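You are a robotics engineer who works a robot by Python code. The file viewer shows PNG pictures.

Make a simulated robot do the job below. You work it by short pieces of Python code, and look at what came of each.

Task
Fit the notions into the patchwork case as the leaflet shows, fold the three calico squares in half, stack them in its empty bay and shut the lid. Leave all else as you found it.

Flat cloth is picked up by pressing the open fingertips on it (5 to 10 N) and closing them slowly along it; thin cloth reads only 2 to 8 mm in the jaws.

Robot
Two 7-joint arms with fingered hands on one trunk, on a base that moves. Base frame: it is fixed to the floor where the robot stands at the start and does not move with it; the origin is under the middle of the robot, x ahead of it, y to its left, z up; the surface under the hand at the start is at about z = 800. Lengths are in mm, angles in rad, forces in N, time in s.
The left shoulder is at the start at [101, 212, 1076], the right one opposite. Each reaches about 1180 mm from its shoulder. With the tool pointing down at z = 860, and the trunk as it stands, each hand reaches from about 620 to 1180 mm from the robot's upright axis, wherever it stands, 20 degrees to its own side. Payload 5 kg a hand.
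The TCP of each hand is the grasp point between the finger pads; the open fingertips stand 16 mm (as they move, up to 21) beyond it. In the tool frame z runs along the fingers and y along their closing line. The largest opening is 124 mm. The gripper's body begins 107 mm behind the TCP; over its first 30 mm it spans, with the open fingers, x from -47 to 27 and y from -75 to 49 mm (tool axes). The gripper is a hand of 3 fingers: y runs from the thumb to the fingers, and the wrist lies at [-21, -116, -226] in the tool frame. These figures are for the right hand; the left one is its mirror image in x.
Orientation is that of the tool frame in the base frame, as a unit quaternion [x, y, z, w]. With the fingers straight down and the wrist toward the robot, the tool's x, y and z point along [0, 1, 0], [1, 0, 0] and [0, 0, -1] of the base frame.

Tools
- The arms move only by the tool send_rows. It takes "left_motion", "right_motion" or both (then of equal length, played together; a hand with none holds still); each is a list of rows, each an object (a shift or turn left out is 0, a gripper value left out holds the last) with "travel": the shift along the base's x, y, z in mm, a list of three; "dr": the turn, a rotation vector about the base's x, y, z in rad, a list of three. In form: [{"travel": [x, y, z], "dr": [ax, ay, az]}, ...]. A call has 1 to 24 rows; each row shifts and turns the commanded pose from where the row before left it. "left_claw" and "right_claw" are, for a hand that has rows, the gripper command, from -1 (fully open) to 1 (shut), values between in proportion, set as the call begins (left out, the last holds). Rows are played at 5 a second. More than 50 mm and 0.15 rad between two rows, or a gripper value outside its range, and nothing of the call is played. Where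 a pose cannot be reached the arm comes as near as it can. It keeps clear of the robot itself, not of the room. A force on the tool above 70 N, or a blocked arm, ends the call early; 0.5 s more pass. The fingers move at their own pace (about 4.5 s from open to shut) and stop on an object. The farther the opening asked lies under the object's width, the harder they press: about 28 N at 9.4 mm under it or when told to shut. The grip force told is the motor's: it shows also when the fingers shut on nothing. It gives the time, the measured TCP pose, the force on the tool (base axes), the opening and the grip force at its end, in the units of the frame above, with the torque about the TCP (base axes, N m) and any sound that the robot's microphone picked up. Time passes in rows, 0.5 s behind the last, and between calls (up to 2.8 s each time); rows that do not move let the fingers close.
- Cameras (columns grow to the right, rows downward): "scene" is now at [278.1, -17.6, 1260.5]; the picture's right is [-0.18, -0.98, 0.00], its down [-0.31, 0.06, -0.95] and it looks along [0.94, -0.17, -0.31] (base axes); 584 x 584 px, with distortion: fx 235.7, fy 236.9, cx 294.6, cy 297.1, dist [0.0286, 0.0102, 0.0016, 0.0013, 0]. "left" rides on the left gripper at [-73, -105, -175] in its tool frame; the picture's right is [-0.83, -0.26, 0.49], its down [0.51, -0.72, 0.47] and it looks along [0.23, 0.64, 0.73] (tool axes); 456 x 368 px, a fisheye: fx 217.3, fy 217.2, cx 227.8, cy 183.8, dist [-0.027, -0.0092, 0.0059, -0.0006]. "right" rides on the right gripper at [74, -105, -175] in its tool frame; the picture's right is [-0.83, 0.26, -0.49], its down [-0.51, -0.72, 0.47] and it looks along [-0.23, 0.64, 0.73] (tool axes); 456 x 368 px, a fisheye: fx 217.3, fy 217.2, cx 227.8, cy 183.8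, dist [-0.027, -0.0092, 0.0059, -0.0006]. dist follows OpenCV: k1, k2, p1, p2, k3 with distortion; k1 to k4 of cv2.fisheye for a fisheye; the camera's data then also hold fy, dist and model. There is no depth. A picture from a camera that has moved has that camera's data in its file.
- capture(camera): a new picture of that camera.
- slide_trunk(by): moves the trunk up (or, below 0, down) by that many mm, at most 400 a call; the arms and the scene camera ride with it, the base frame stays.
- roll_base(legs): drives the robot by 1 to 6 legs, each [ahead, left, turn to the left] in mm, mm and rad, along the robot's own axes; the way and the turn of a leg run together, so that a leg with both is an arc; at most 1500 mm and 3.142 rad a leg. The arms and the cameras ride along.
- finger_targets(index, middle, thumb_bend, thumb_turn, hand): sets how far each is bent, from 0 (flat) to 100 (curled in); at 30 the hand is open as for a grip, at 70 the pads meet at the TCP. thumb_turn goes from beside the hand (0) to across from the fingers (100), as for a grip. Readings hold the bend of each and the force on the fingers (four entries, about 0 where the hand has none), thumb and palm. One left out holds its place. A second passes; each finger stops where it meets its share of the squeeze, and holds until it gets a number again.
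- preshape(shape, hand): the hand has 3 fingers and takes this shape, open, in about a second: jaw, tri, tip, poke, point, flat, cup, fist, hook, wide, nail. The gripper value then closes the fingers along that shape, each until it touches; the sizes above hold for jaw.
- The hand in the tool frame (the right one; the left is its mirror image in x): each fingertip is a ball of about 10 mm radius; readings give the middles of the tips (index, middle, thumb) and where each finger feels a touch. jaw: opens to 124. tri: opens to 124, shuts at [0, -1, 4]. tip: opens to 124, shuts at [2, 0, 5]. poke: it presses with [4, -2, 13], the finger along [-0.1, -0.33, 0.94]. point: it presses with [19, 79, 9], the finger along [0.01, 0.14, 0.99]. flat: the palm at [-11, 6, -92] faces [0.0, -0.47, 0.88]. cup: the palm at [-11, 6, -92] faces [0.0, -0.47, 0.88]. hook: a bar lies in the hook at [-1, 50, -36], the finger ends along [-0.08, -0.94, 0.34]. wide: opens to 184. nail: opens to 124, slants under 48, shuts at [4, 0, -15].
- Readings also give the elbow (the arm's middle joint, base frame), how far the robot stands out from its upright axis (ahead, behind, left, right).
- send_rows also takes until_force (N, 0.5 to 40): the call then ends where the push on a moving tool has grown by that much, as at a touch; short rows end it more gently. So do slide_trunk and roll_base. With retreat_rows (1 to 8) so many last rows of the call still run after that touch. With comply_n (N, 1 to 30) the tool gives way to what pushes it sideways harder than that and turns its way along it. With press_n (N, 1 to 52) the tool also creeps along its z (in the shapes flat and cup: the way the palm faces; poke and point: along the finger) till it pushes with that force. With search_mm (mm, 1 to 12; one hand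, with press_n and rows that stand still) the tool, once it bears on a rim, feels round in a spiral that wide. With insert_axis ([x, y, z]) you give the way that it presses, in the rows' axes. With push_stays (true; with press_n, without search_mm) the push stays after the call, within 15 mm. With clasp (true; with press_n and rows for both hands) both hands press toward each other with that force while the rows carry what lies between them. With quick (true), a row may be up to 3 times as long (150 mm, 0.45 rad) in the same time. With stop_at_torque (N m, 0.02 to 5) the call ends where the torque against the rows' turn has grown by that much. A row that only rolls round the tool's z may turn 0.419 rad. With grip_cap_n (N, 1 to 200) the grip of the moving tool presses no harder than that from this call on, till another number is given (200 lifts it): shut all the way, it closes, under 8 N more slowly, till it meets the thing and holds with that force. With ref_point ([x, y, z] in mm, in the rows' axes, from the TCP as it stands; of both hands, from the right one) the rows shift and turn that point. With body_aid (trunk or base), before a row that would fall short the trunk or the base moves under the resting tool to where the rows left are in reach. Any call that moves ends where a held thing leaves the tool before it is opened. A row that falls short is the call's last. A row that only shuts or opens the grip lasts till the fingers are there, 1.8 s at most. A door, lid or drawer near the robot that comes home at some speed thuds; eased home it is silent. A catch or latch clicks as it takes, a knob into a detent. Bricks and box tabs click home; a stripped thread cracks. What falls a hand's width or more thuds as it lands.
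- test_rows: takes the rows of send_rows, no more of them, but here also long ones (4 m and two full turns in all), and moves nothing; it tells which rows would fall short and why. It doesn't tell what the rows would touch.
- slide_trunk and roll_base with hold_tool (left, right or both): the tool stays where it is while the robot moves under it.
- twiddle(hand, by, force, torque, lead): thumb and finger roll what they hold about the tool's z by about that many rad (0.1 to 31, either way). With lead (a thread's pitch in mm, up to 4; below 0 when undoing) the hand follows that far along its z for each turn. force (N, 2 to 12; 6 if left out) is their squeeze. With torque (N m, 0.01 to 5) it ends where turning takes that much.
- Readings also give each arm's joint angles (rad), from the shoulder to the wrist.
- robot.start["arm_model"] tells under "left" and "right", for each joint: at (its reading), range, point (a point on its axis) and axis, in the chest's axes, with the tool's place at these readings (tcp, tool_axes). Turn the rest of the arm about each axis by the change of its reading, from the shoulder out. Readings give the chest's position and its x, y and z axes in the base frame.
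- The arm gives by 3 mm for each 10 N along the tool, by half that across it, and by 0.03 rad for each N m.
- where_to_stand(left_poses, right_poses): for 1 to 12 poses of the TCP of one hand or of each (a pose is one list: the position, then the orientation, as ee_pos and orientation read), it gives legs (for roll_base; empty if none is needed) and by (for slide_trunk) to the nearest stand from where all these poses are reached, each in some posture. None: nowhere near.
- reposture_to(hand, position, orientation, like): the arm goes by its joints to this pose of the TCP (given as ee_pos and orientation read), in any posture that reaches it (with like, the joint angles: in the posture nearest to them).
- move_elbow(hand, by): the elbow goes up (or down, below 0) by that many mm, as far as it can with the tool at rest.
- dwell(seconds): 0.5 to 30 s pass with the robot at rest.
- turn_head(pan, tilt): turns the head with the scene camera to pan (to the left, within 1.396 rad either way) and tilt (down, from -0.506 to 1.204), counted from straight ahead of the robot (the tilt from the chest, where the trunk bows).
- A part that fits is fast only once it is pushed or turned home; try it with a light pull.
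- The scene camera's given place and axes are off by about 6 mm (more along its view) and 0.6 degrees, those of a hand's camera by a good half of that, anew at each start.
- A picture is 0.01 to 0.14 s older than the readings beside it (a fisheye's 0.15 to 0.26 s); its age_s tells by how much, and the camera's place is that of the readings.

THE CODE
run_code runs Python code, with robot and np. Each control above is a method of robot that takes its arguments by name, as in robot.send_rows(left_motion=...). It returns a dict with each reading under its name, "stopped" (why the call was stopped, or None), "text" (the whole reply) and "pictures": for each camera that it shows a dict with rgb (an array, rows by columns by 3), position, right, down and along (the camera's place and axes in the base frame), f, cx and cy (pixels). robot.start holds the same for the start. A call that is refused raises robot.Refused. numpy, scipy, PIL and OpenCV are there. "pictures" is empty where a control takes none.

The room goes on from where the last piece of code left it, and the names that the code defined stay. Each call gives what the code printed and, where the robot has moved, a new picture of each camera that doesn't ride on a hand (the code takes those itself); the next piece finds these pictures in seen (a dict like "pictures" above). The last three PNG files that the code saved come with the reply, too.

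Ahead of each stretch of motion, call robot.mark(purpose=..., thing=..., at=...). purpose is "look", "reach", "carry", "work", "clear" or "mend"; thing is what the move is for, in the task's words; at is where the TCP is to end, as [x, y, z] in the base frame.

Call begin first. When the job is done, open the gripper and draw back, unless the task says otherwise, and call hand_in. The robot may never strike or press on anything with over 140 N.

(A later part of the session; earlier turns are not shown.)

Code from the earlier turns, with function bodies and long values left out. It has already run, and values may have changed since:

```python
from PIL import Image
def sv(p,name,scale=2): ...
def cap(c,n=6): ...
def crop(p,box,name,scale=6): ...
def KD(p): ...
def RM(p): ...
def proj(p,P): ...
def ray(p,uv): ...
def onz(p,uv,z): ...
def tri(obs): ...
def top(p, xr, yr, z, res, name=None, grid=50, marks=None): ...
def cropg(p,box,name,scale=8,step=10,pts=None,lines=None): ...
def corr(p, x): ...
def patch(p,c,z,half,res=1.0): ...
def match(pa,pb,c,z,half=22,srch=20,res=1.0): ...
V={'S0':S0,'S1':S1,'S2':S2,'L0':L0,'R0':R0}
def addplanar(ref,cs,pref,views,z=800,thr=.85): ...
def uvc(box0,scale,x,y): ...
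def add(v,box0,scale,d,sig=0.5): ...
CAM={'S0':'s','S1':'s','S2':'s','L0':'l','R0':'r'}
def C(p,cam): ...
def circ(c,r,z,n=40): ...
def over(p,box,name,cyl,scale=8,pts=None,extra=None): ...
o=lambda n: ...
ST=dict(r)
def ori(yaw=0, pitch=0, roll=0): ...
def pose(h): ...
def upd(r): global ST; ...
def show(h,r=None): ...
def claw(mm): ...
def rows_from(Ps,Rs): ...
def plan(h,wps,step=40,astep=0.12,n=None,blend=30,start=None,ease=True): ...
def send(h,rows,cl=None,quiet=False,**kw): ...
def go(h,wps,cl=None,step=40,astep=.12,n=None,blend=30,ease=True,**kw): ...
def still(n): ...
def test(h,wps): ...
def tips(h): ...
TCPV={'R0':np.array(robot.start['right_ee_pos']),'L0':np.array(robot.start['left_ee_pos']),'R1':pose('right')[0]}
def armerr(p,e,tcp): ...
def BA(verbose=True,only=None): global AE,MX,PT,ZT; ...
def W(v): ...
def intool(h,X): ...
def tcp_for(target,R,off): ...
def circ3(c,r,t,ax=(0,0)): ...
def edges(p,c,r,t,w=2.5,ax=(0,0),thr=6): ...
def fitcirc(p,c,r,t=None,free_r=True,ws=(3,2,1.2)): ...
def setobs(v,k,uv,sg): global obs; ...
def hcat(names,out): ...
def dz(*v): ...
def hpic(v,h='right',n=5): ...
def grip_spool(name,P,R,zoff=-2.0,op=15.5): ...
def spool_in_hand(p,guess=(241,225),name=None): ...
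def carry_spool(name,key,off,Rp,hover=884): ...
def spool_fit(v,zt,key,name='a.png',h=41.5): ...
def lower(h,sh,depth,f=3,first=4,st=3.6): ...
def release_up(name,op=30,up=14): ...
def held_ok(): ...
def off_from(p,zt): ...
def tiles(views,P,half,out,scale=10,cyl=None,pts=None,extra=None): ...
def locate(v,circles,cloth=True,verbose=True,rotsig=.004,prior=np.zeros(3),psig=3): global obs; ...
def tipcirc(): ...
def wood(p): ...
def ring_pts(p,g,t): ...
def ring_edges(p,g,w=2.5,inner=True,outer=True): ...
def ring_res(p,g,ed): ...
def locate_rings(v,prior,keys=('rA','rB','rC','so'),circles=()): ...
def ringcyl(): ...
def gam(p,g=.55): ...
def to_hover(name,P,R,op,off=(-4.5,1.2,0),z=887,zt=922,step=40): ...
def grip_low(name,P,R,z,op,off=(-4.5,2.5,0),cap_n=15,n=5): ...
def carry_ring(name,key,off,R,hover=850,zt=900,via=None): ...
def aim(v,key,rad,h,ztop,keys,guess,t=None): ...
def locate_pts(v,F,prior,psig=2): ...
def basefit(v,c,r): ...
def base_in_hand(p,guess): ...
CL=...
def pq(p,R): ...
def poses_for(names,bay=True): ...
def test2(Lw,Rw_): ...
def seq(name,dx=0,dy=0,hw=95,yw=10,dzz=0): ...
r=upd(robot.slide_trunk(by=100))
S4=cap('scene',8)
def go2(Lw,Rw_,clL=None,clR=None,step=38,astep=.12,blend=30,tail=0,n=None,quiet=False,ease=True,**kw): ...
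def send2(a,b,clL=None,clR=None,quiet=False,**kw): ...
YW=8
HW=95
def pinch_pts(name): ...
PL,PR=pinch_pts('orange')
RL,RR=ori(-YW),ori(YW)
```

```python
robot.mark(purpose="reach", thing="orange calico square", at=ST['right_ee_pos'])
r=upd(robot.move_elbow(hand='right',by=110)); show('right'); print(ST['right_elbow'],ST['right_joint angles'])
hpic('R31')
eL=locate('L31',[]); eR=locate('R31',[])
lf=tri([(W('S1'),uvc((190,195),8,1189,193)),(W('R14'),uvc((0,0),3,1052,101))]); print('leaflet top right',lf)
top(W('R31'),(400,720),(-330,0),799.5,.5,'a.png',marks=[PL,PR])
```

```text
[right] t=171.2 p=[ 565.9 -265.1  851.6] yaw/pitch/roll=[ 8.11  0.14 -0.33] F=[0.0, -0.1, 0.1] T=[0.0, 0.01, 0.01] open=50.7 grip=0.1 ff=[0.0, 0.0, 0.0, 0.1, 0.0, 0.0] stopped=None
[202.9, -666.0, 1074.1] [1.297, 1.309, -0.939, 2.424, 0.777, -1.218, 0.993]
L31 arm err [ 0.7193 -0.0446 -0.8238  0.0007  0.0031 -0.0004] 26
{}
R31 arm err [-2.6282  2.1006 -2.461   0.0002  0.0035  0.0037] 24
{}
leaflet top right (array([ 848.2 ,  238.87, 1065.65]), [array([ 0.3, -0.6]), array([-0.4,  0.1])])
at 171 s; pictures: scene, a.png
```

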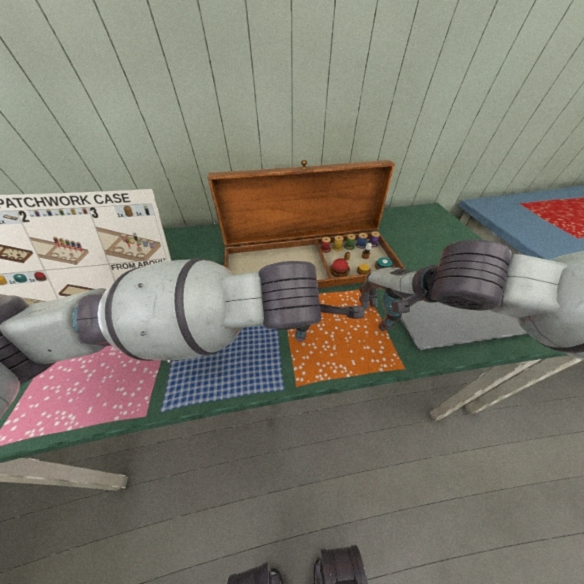

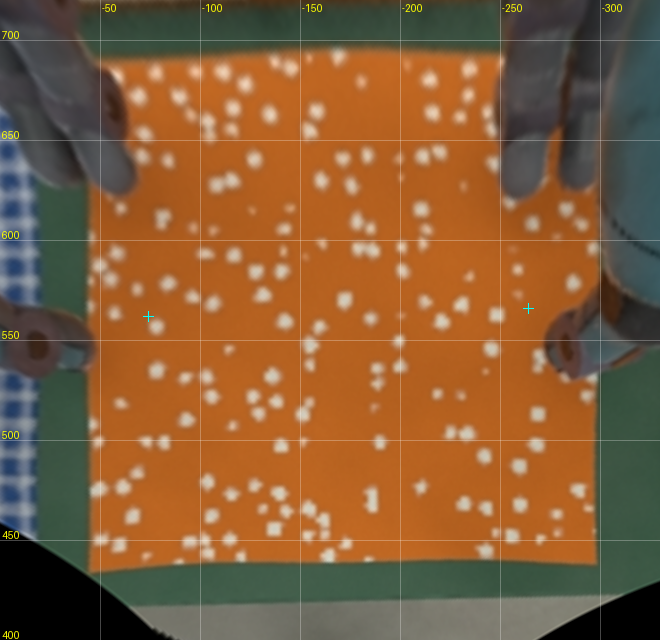

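```python
RL,RR=ori(-YW,1),ori(YW,1)
robot.mark(purpose="reach", thing="orange calico square", at=[567,-266,819])
go2([((562.3,-74.3,824),RL)],[((567,-266,825),RR)],step=14,quiet=True)
r=send2(still(6),still(6),press_n=7)
print(ST['left_fingertips'],ST['right_fingertips'])
```

```text
[left] t=173.4 p=[561.3 -74.5 818.1] yaw/pitch/roll=[-7.7   0.5  -0.13] F=[-0.3, -0.3, 6.5] T=[-0.01, 0.22, 0.02] open=50.2 grip=0.1 ff=[0.1, 0.1, 0.1, 0.0, 1.1, 0.1] stopped=None
[right] t=173.4 p=[ 566.1 -265.2  820.2] yaw/pitch/roll=[8.11 0.59 0.36] F=[-0.1, -1.1, 7.7] T=[-0.06, 0.31, 0.05] open=48.6 grip=0.0 ff=[0.0, 0.0, 0.0, 0.1, 2.2, 0.0] stopped=None
   > left_mean force: [0.09, 0.0, 3.55]
   > left_touch: [-, -, [-5.3, -40.6, 15.7]]
   > right_mean force: [0.16, -0.71, 4.4]
   > right_touch: [-, -, [4.1, -41.2, 16.8]]
   > left joints allow a turn about the tool's z of: [4.538, -1.222]
   > right joints allow a turn about the tool's z of: [1.745, -4.014]
elbows [479.9, 400.1, 977.1] [197.0, -665.9, 1065.0]
[[-8.5, 35.0, 4.8], [15.7, 35.4, 4.8], [-0.5, -36.1, 4.5]] [[9.5, 34.5, 5.1], [-15.3, 33.9, 5.1], [-0.9, -34.2, 3.8]]
at 173 s; pictures: scene
```

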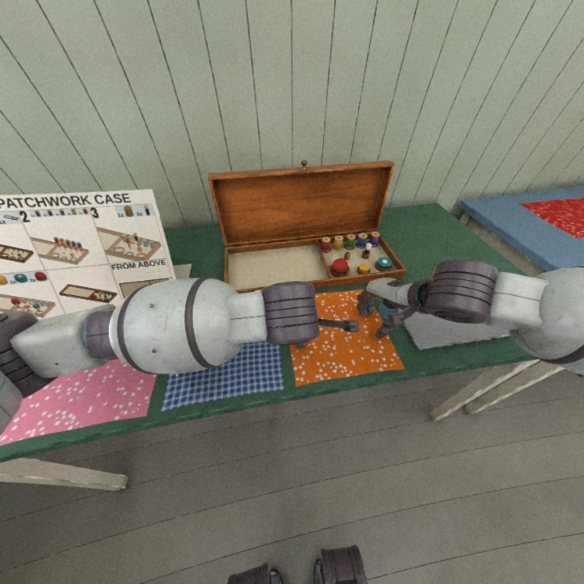

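```python
def rot_row(v): return [{'travel':[0,0,0],'dr':[float(a) for a in v]}]
robot.mark(purpose="work", thing="orange calico square", at=[566,-265,819])
r=send2(rot_row([0,0.02,0])+still(3),rot_row([0,0.02,0])+still(3),press_n=7)
print(ST['left_fingertips'],ST['right_fingertips'])
```

```text
[left] t=174.7 p=[561.4 -74.7 817.7] yaw/pitch/roll=[-7.54 -0.05 -0.41] F=[-0.2, 0.7, 6.2] T=[-0.04, 0.1, 0.05] open=50.2 grip=0.1 ff=[1.4, 0.0, 0.0, 0.0, 0.5, 0.0] stopped=None
[right] t=174.7 p=[ 566.9 -264.8  819.8] yaw/pitch/roll=[7.7  0.28 0.55] F=[-1.3, -0.7, 7.0] T=[0.04, -0.2, -0.01] open=50.7 grip=0.1 ff=[0.1, 0.0, 0.1, 0.1, 0.0, 0.0] stopped=None
   > left_mean force: [-0.3, 0.48, 6.75]
   > left_touch: [[-12.2, 36.1, 16.0], -, [-4.7, -41.0, 15.5]]
   > right_mean force: [-0.86, -0.47, 5.88]
   > left joints allow a turn about the tool's z of: [4.538, -1.222]
   > right joints allow a turn about the tool's z of: [1.745, -4.014]
elbows [479.9, 400.1, 977.1] [198.9, -664.9, 1063.0]
[[-8.5, 35.0, 4.8], [15.7, 35.4, 4.8], [-0.5, -36.1, 4.5]] [[7.5, 33.7, 4.8], [-15.9, 34.5, 3.8], [-0.3, -36.1, 2.8]]
at 175 s; pictures: scene
```

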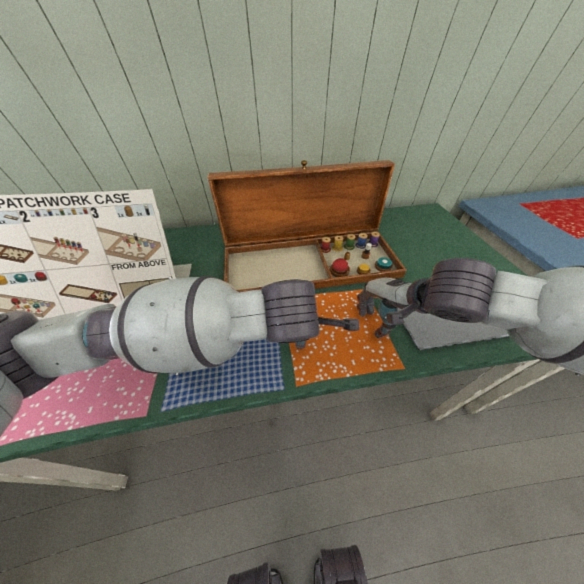

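```python
r=send2(rot_row([0,0.004,0])+still(1),rot_row([0,-0.008,0])+still(1),press_n=7,quiet=True)
print(ST['left_ft_torque'],ST['right_ft_torque'])
r=send2(still(6),still(6),claw(26),claw(26),press_n=7,grip_cap_n=25)
print(ST['left_fingertips'],ST['right_fingertips'])
def both(name='a.png',scale=2,n=3):
    L=cap('left',n); R=cap('right',n)
    I=[Image.fromarray(p['rgb']).resize((456*scale,368*scale),Image.BICUBIC) for p in(L,R)]
    o=Image.new('RGB',(456*scale*2,368*scale)); o.paste(I[0],(0,0)); o.paste(I[1],(456*scale,0)); o.save(name); return L,R
L,R=both()
```

```text
[-0.13, -0.27, 0.04] [-0.01, -0.19, 0.0]
[left] t=177.2 p=[561.  -75.  817.9] yaw/pitch/roll=[-8.19 -0.45 -0.52] F=[-3.4, 0.7, 8.5] T=[-0.1, -0.11, -0.02] open=23.7 grip=0.1 ff=[3.0, 0.0, 0.0, 0.1, 0.6, 0.1] stopped=stopped in row 2 (left hand): the held thing left the tool; the commanded pose is now the measured one
[right] t=177.2 p=[ 567.4 -264.8  819.7] yaw/pitch/roll=[7.7  0.28 0.55] F=[0.0, 0.0, 0.0] T=[0.02, 0.0, 0.01] open=18.7 grip=16.7 ff=[0.0, 0.0, 0.0, 0.0, 0.0, 0.1] stopped=stopped in row 2 (left hand): the held thing left the tool; the commanded pose is now the measured one
   > left_mean force: [0.31, -0.35, 0.49]
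   > left_touch: [[-13.9, 24.0, 16.0], -, [-4.8, -31.0, 17.0]]
   > right_mean force: [0.96, 0.4, 2.34]
   > left joints allow a turn about the tool's z of: [4.538, -1.396]
   > right joints allow a turn about the tool's z of: [1.745, -4.014]
   > stopped in row 2 (left hand): the held thing left the tool; the commanded pose is now the measured one
elbows [479.0, 400.9, 976.8] [199.0, -665.0, 1062.9]
[[-8.0, 22.7, 5.4], [16.7, 24.4, 5.1], [0.1, -25.9, 3.9]] [[9.0, 11.6, 2.5], [-14.8, 19.2, 2.4], [1.4, -8.1, 0.3]]
at 178 s; pictures: scene, a.png
```

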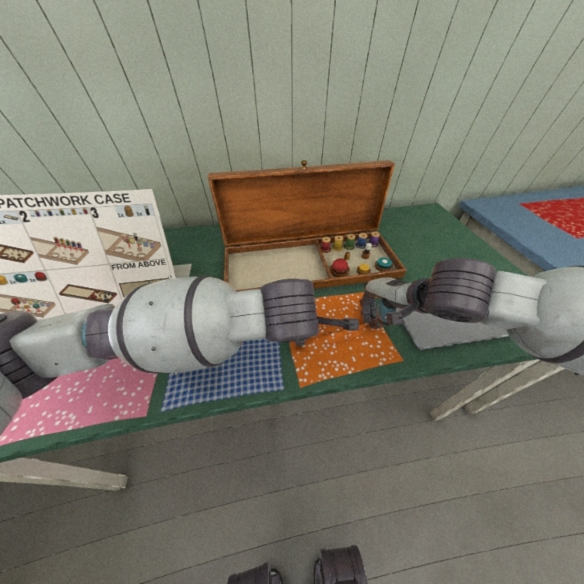

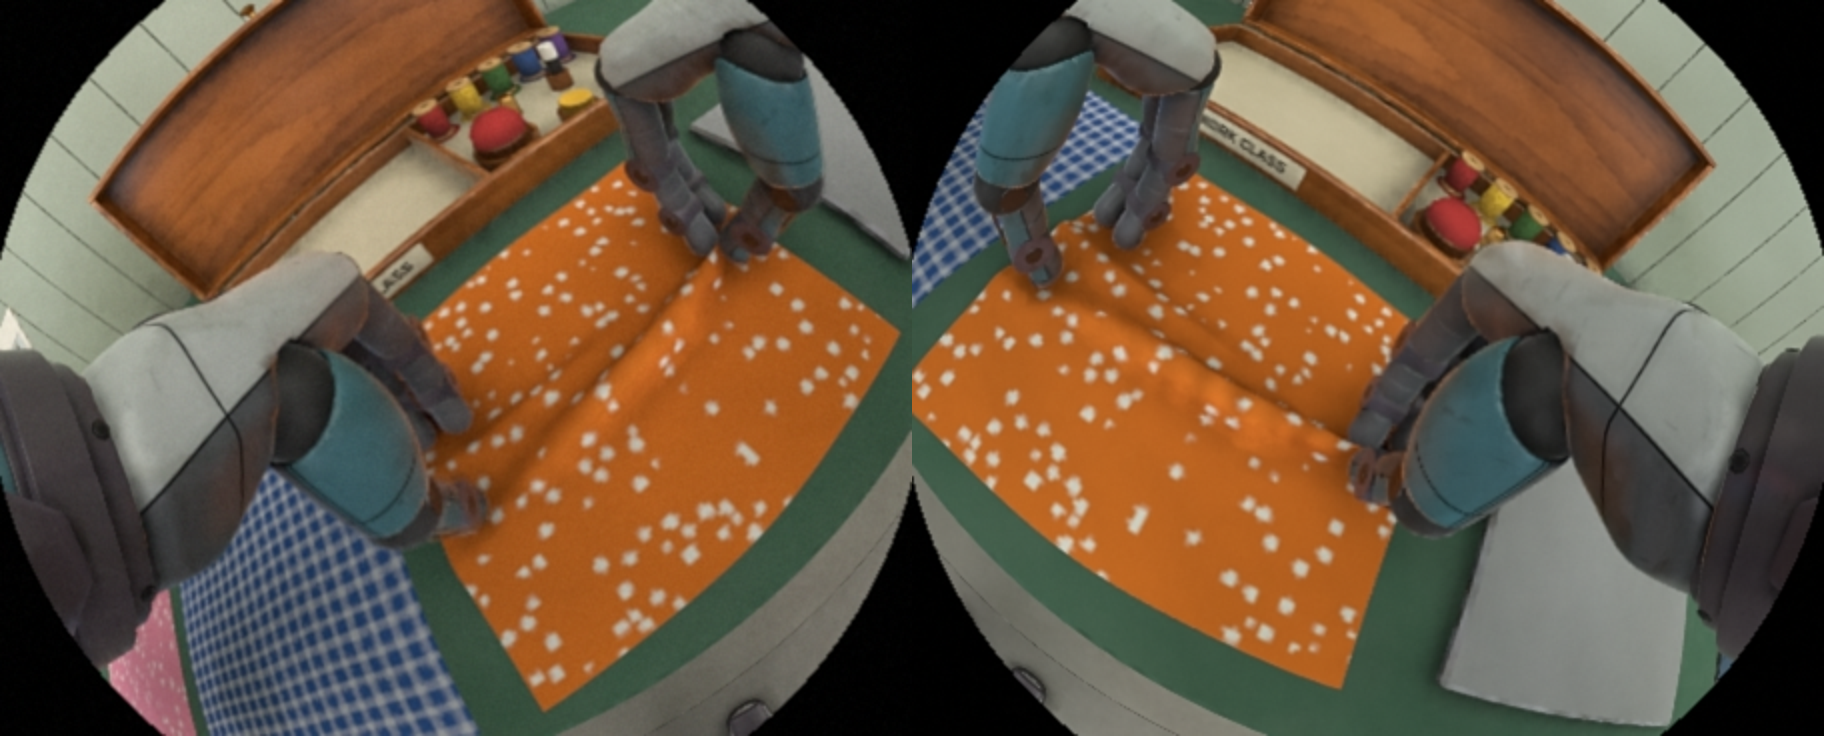

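```python
V['L32']=L; V['R32']=R; CAM['L32']='l'; CAM['R32']='r'; TCPV['L32']=pose('left')[0]; TCPV['R32']=pose('right')[0]; AE['L32']=AE['L31']; AE['R32']=AE['R31']
a=top(W('R32'),(400,720),(-330,0),799.5,.5,'a.png',marks=[PL,PR])
a=top(W('L32'),(400,720),(-330,0),799.5,.5,'b.png',marks=[PL,PR])
print(ST['left_bend'],ST['right_bend'])
cropg(L,(310,70,420,170),'/tmp/t.bmp',7); A=Image.open('/tmp/t.bmp').copy(); cropg(R,(30,70,140,170),'/tmp/t.bmp',7); B=Image.open('/tmp/t.bmp').copy()
o=Image.new('RGB',(A.width*2,A.height)); o.paste(A,(0,0)); o.paste(B,(A.width,0)); o.save('c.png')
```

```text
[61.0, 60.0, 63.0, 100.0] [71.0, 66.0, 65.0, 100.0]
at 178 s; pictures: a.png, b.png, c.png
```

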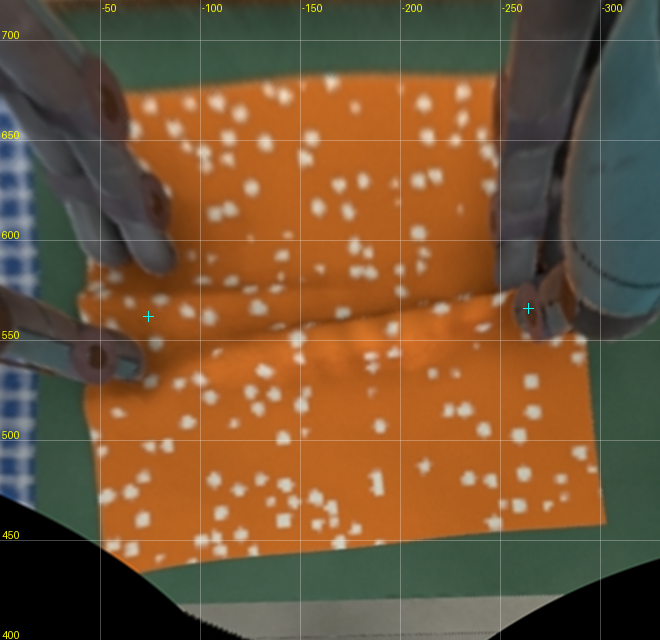

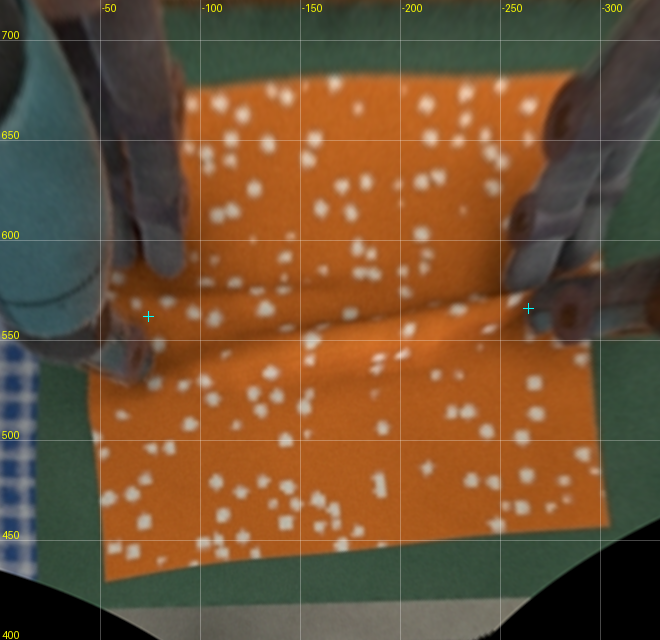

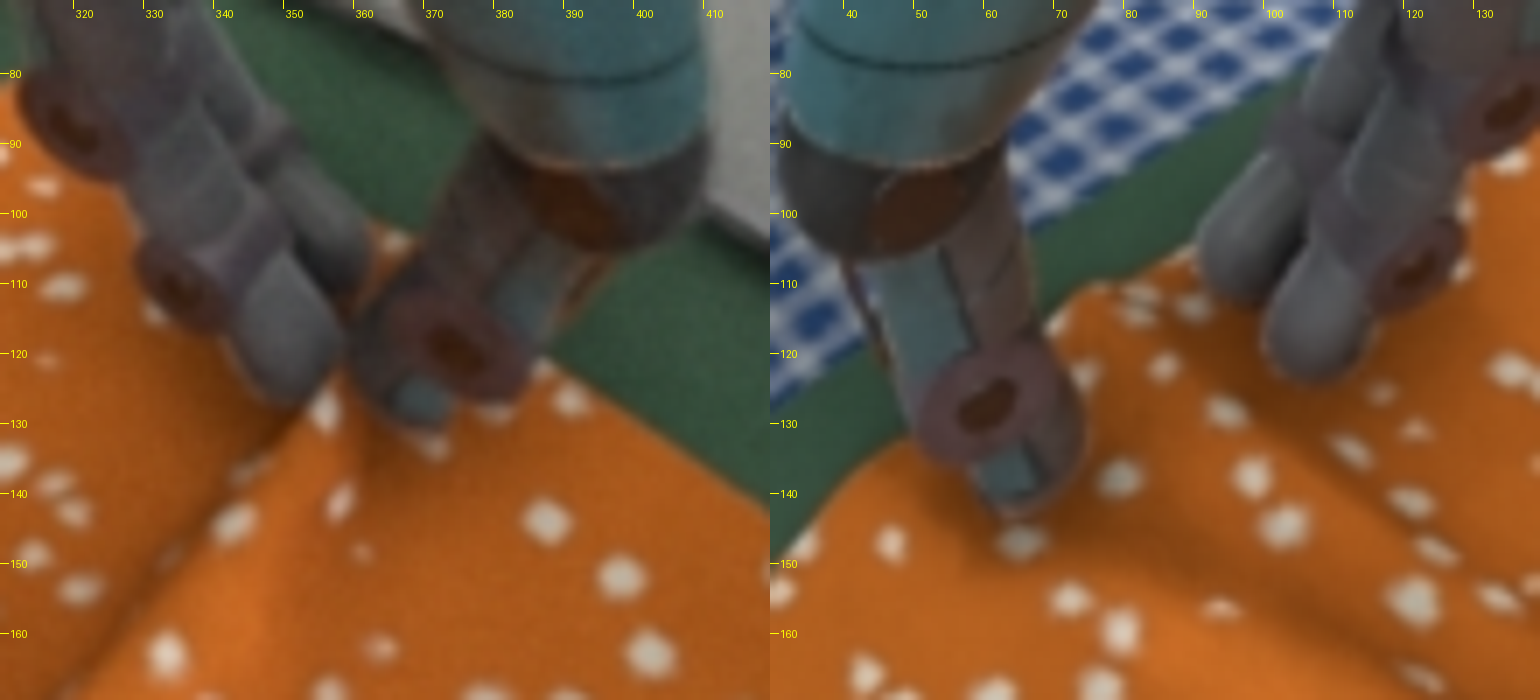

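```python
robot.mark(purpose="work", thing="orange calico square", at=[561,-75,818])
r=send('left',rot_row([0,-0.022,0])+still(3),press_n=8)
if ST['left_ft_torque'][1]<0.03:
    r=send('left',rot_row([0,-0.012,0])+still(2),press_n=8)
r=send('left',still(7),cl=1,press_n=8,grip_cap_n=25); print(ST['left_fingertips'])
r=send('right',still(3),cl=1,grip_cap_n=25); print(ST['right_fingertips'])
L,R=both()
def reg(tag,L,R,eL,eR):
    for s_,p,h,e_ in(('L',L,'left',eL),('R',R,'right',eR)):
        V[s_+tag]=p; CAM[s_+tag]=h[0]; TCPV[s_+tag]=pose(h)[0]; AE[s_+tag]=e_
reg('33',L,R,AE['L31'],AE['R31'])
a=top(W('L33'),(400,720),(-330,0),799.5,.5,'b.png',marks=[PL,PR])
cropg(L,(310,70,420,170),'/tmp/t.bmp',7); A=Image.open('/tmp/t.bmp').copy(); cropg(R,(30,70,140,170),'/tmp/t.bmp',7); B=Image.open('/tmp/t.bmp').copy()
o=Image.new('RGB',(A.width*2,A.height)); o.paste(A,(0,0)); o.paste(B,(A.width,0)); o.save('c.png')
```

```text
[left] t=178.6 p=[561.5 -75.4 818.2] yaw/pitch/roll=[-8.19  0.52 -0.45] F=[-0.7, -0.1, 1.9] T=[-0.01, 0.02, 0.01] open=26.0 grip=0.1 ff=[0.1, 0.0, 0.1, 0.0, 1.6, 0.1] stopped=stopped in row 3 (right hand): the held thing left the tool; the commanded pose is now the measured one
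   > left_mean force: [-3.08, 1.05, 6.74]
   > left_touch: [-, -, [-4.7, -27.1, 16.7]]
   > right_mean force: [0.08, -0.11, 0.01]
   > left joints allow a turn about the tool's z of: [4.538, -1.222]
   > stopped in row 3 (right hand): the held thing left the tool; the commanded pose is now the measured one
[left] t=179.7 p=[561.  -75.7 817.8] yaw/pitch/roll=[-8.18  0.85 -0.59] F=[-0.1, -0.3, 7.6] T=[0.0, 0.22, 0.02] open=27.6 grip=0.0 ff=[0.0, 0.0, 0.1, 0.1, 5.8, 0.0] stopped=None
   > left_mean force: [-0.24, -0.36, 7.44]
   > left_touch: [-, -, [-6.1, -26.6, 16.5]]
   > right_mean force: [-0.26, -0.17, 2.11]
   > right_touch: [-, -, [5.3, -28.4, 17.6]]
   > left joints allow a turn about the tool's z of: [4.538, -1.222]
[left] t=182.9 p=[561.2 -75.8 818.6] yaw/pitch/roll=[-8.18  1.09 -0.49] F=[-0.5, 0.6, 8.7] T=[0.06, 0.05, 0.0] open=0.0 grip=25.2 ff=[0.0, 0.1, 0.1, 0.0, 0.0, 0.1] stopped=None
   > left_mean force: [-1.0, 0.17, 7.37]
   > right_mean force: [-0.38, 0.02, 1.0]
   > left joints allow a turn about the tool's z of: [4.538, -1.222]
[[-8.2, 1.9, 5.4], [16.5, 0.6, 4.1], [1.6, -8.1, 4.3]]
[right] t=185.3 p=[ 567.6 -264.3  820.6] yaw/pitch/roll=[7.7  0.28 0.55] F=[0.3, 1.9, 2.3] T=[0.01, -0.01, 0.02] open=0.0 grip=24.8 ff=[0.1, 0.0, 0.0, 0.0, 0.0, 0.1] stopped=None
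   > left_mean force: [-0.45, 0.0, 6.82]
   > right_mean force: [0.45, 0.52, 2.05]
   > right joints allow a turn about the tool's z of: [1.745, -4.014]
[[5.2, 5.8, 5.0], [-15.0, 1.3, 4.3], [-1.1, -11.0, 4.0]]
at 186 s; pictures: scene, a.png, b.png, c.png
```

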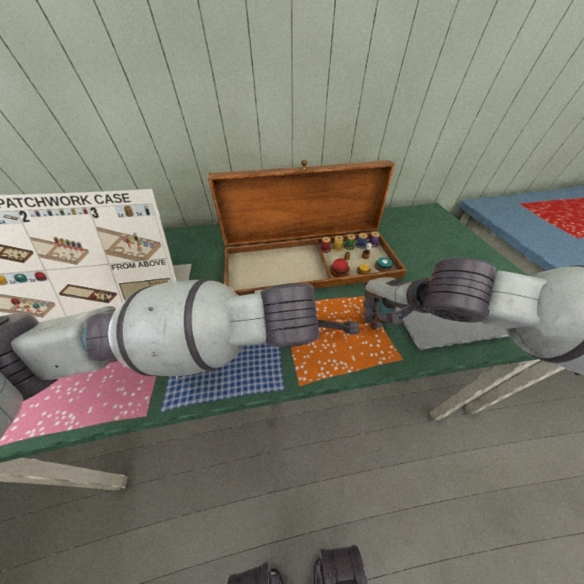

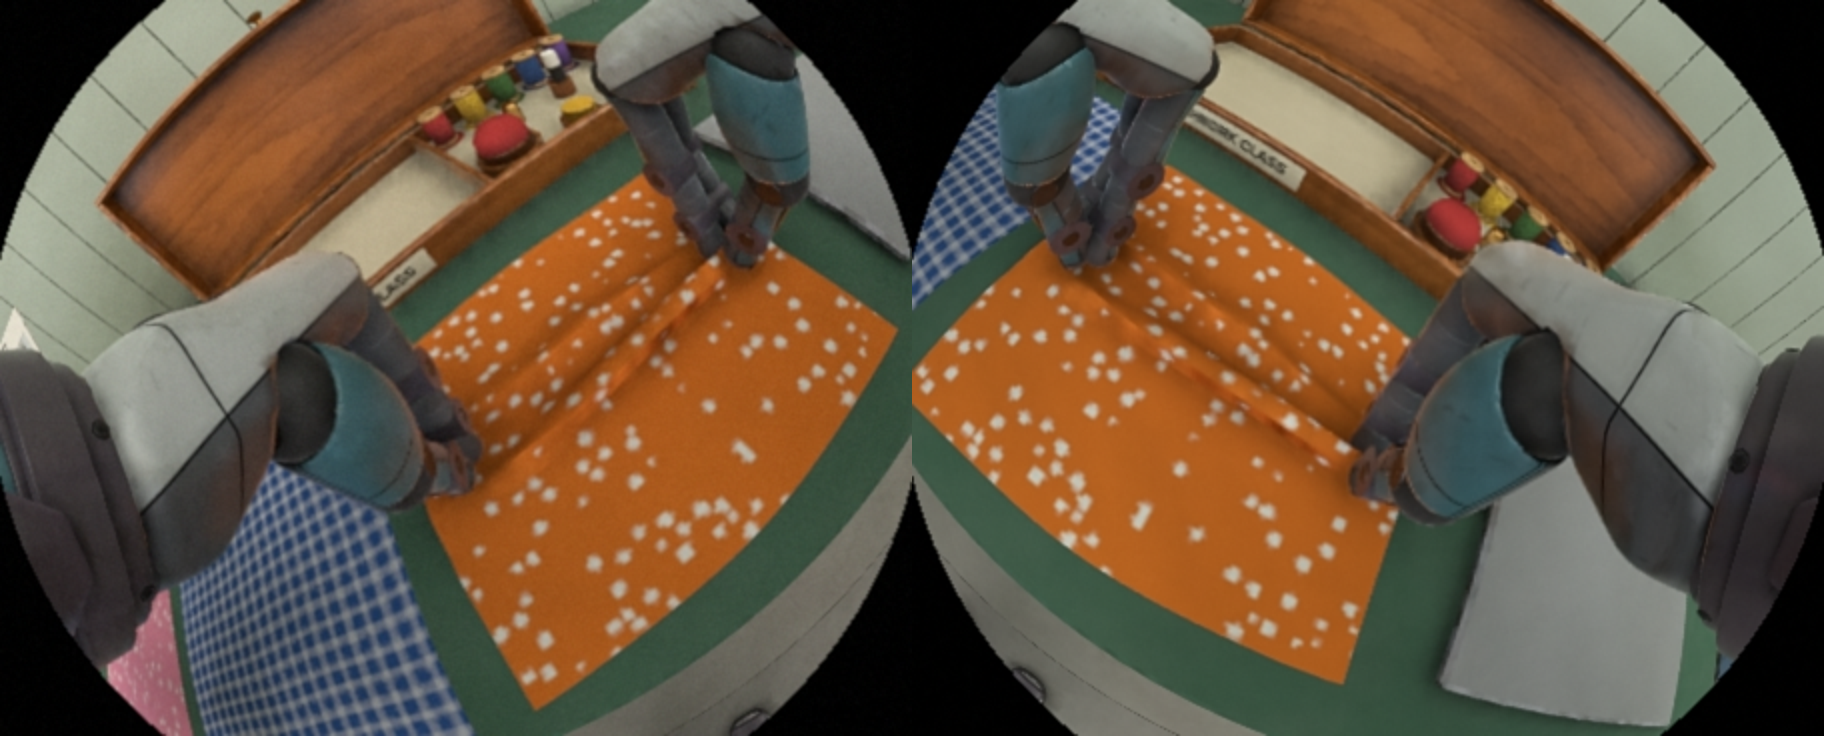

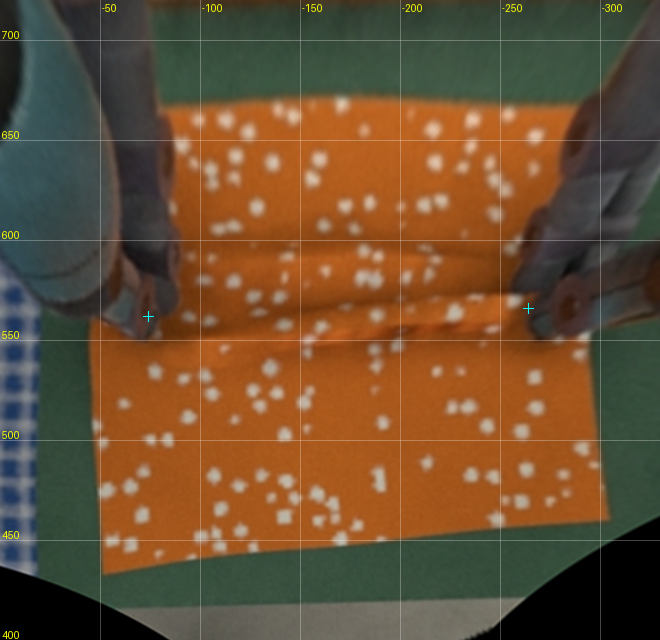

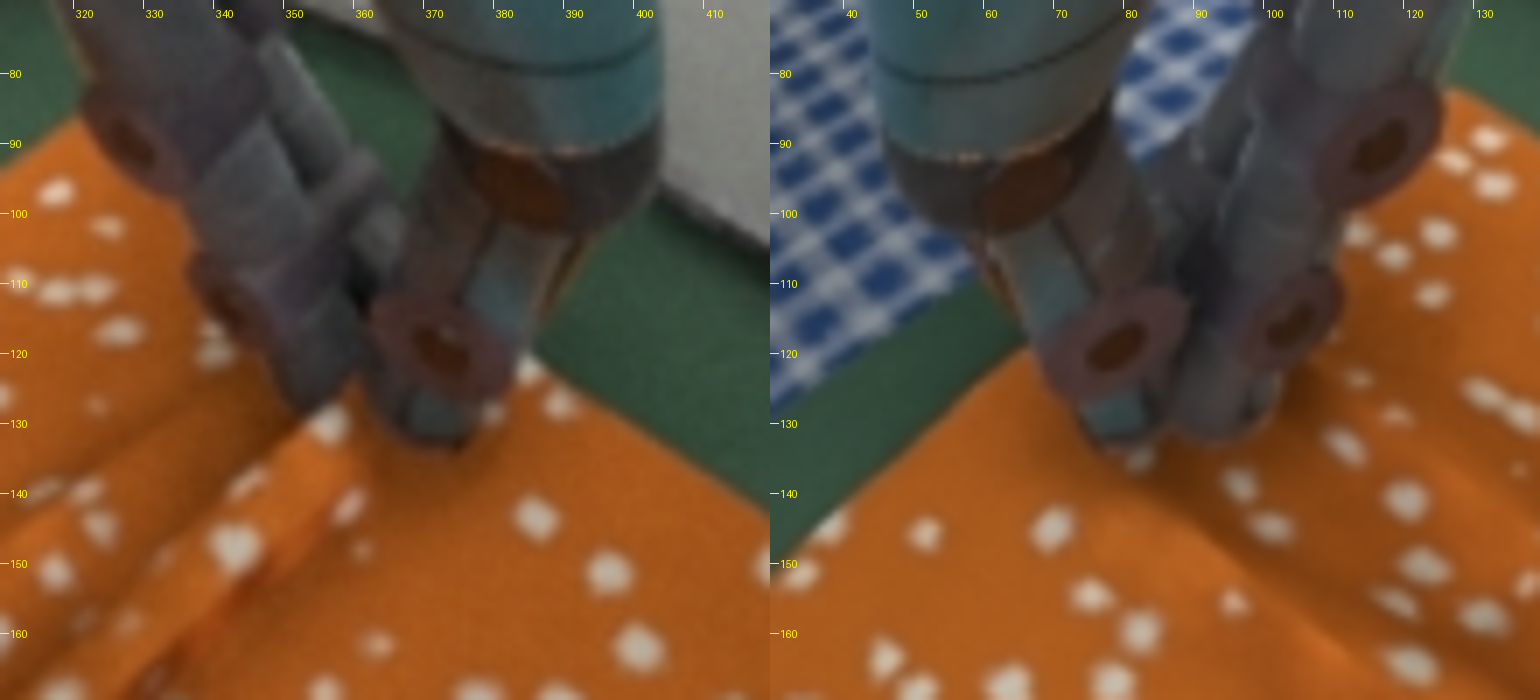

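```python
robot.mark(purpose="work", thing="orange calico square", at=[567.6,-264.3,850])
r=send2(dz(4,8,8,8)+still(2),dz(4,8,8,8)+still(2))
L,R=both()
```

```text
[left] t=187.0 p=[561.2 -75.1 843.1] yaw/pitch/roll=[-8.18  1.09 -0.49] F=[0.1, -0.1, 0.2] T=[0.0, 0.03, 0.0] open=0.0 grip=25.7 ff=[0.0, 0.1, 0.0, 0.0, 0.1, 0.0] stopped=None
[right] t=187.0 p=[ 567.6 -264.3  847.3] yaw/pitch/roll=[7.7  0.28 0.55] F=[0.0, 0.0, -0.1] T=[0.0, 0.0, 0.0] open=0.0 grip=25.4 ff=[0.0, 0.0, 0.1, 0.0, 0.0, 0.0] stopped=None
   > left_mean force: [0.09, -0.22, 0.15]
   > right_mean force: [-0.09, 0.02, -0.01]
   > left joints allow a turn about the tool's z of: [4.538, -1.222]
   > right joints allow a turn about the tool's z of: [1.745, -4.014]
elbows [482.8, 399.0, 982.9] [200.9, -666.0, 1070.9]
at 187 s; pictures: scene, a.png
```

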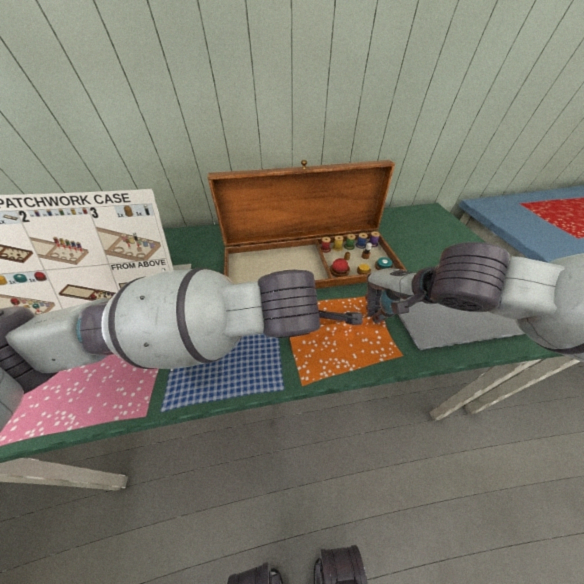

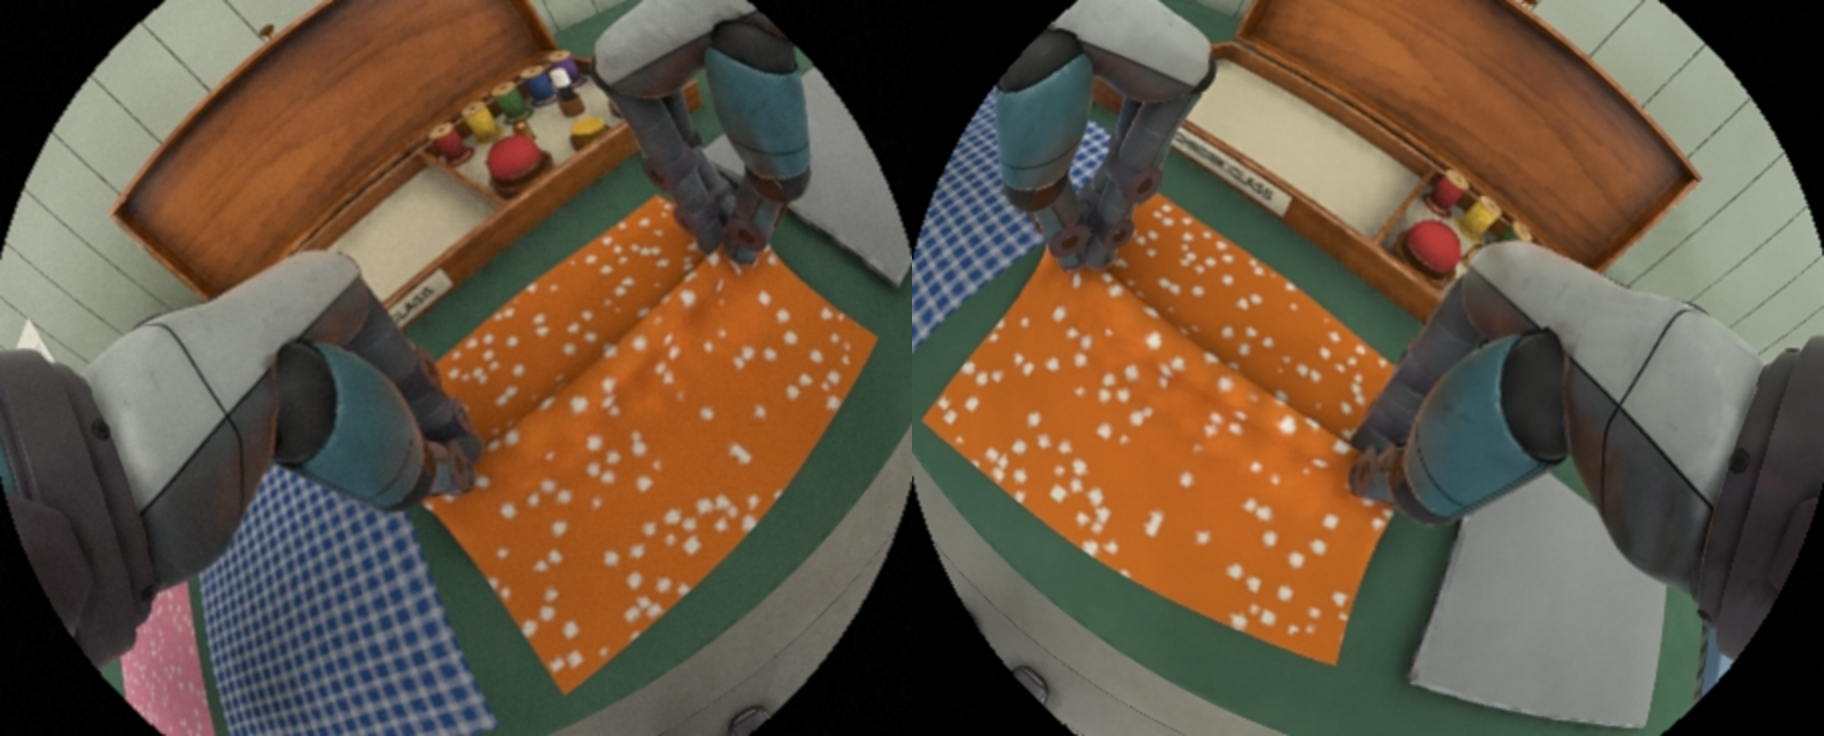

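```python
reg('34',L,R,AE['L31'],AE['R31'])
a=top(W('L34'),(400,720),(-330,0),799.5,.5,'/tmp/a.bmp',marks=[pose('left')[0][:2],pose('right')[0][:2]]); b=top(W('R34'),(400,720),(-330,0),799.5,.5,'/tmp/b.bmp',marks=[pose('left')[0][:2],pose('right')[0][:2]])
hcat(['/tmp/a.bmp','/tmp/b.bmp'],'a.png')
cropg(L,(300,70,420,180),'/tmp/a.bmp',6); cropg(R,(30,70,150,180),'/tmp/b.bmp',6); hcat(['/tmp/a.bmp','/tmp/b.bmp'],'b.png')
```

```text
at 187 s; pictures: a.png, b.png
```

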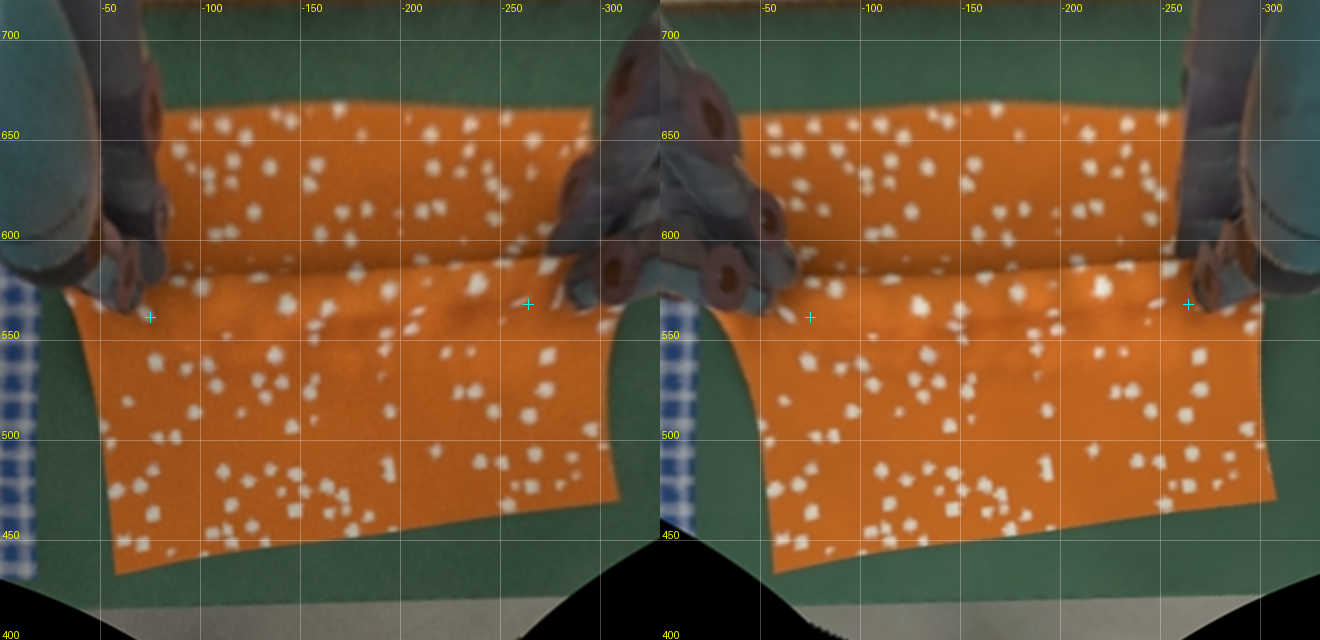

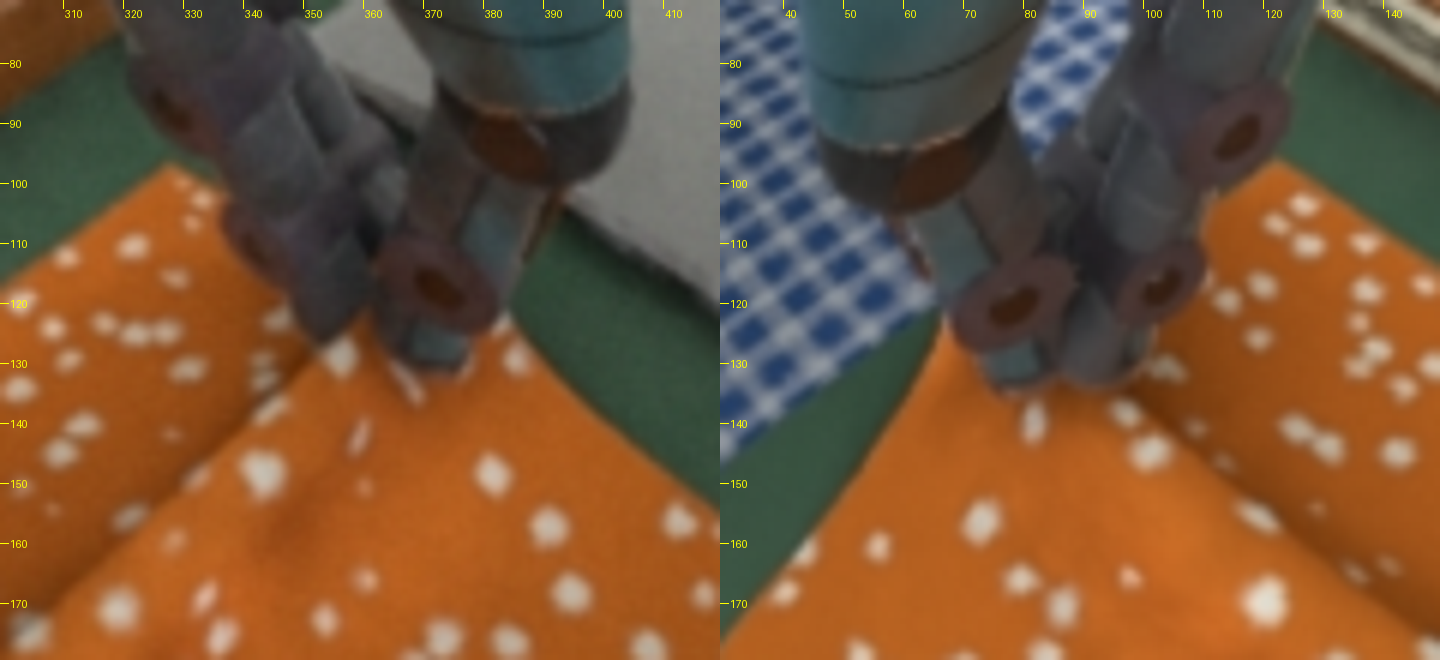

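```python
robot.mark(purpose="mend", thing="orange calico square", at=[552,-76,826])
go('left',[((553,-75.5,832),ori(-YW,0.3))],n=3,quiet=True)
r=send('left',still(8),cl=claw(40)); print(ST['left_fingertips'])
L,R=both(); reg('35',L,R,AE['L31'],AE['R31'])
def tops(tag,xr=(400,720),yr=(-330,0),z=799.5,name='b.png',res=.5):
    m=[pose('left')[0][:2],pose('right')[0][:2]]
    top(W('L'+tag),xr,yr,z,res,'/tmp/a.bmp',marks=m); top(W('R'+tag),xr,yr,z,res,'/tmp/b.bmp',marks=m); hcat(['/tmp/a.bmp','/tmp/b.bmp'],name)
def pinches(L,R,name='c.png'):
    cropg(L,(300,70,420,180),'/tmp/a.bmp',6); cropg(R,(30,70,150,180),'/tmp/b.bmp',6); hcat(['/tmp/a.bmp','/tmp/b.bmp'],name)
tops('35'); pinches(L,R)
```

```text
[left] t=190.8 p=[553.2 -76.  831.9] yaw/pitch/roll=[-8.19  0.57 -0.04] F=[0.3, 0.1, -0.3] T=[-0.04, 0.01, -0.01] open=37.2 grip=0.1 ff=[0.1, 0.1, 0.0, 0.1, 0.1, 0.1] stopped=None
   > left_mean force: [0.23, -0.02, -0.29]
   > right_mean force: [-0.02, -0.14, 0.01]
   > left joints allow a turn about the tool's z of: [4.538, -1.222]
[[-8.2, 28.9, 5.2], [16.0, 30.5, 5.2], [-0.2, -31.2, 3.4]]
at 191 s; pictures: scene, a.png, b.png, c.png
```

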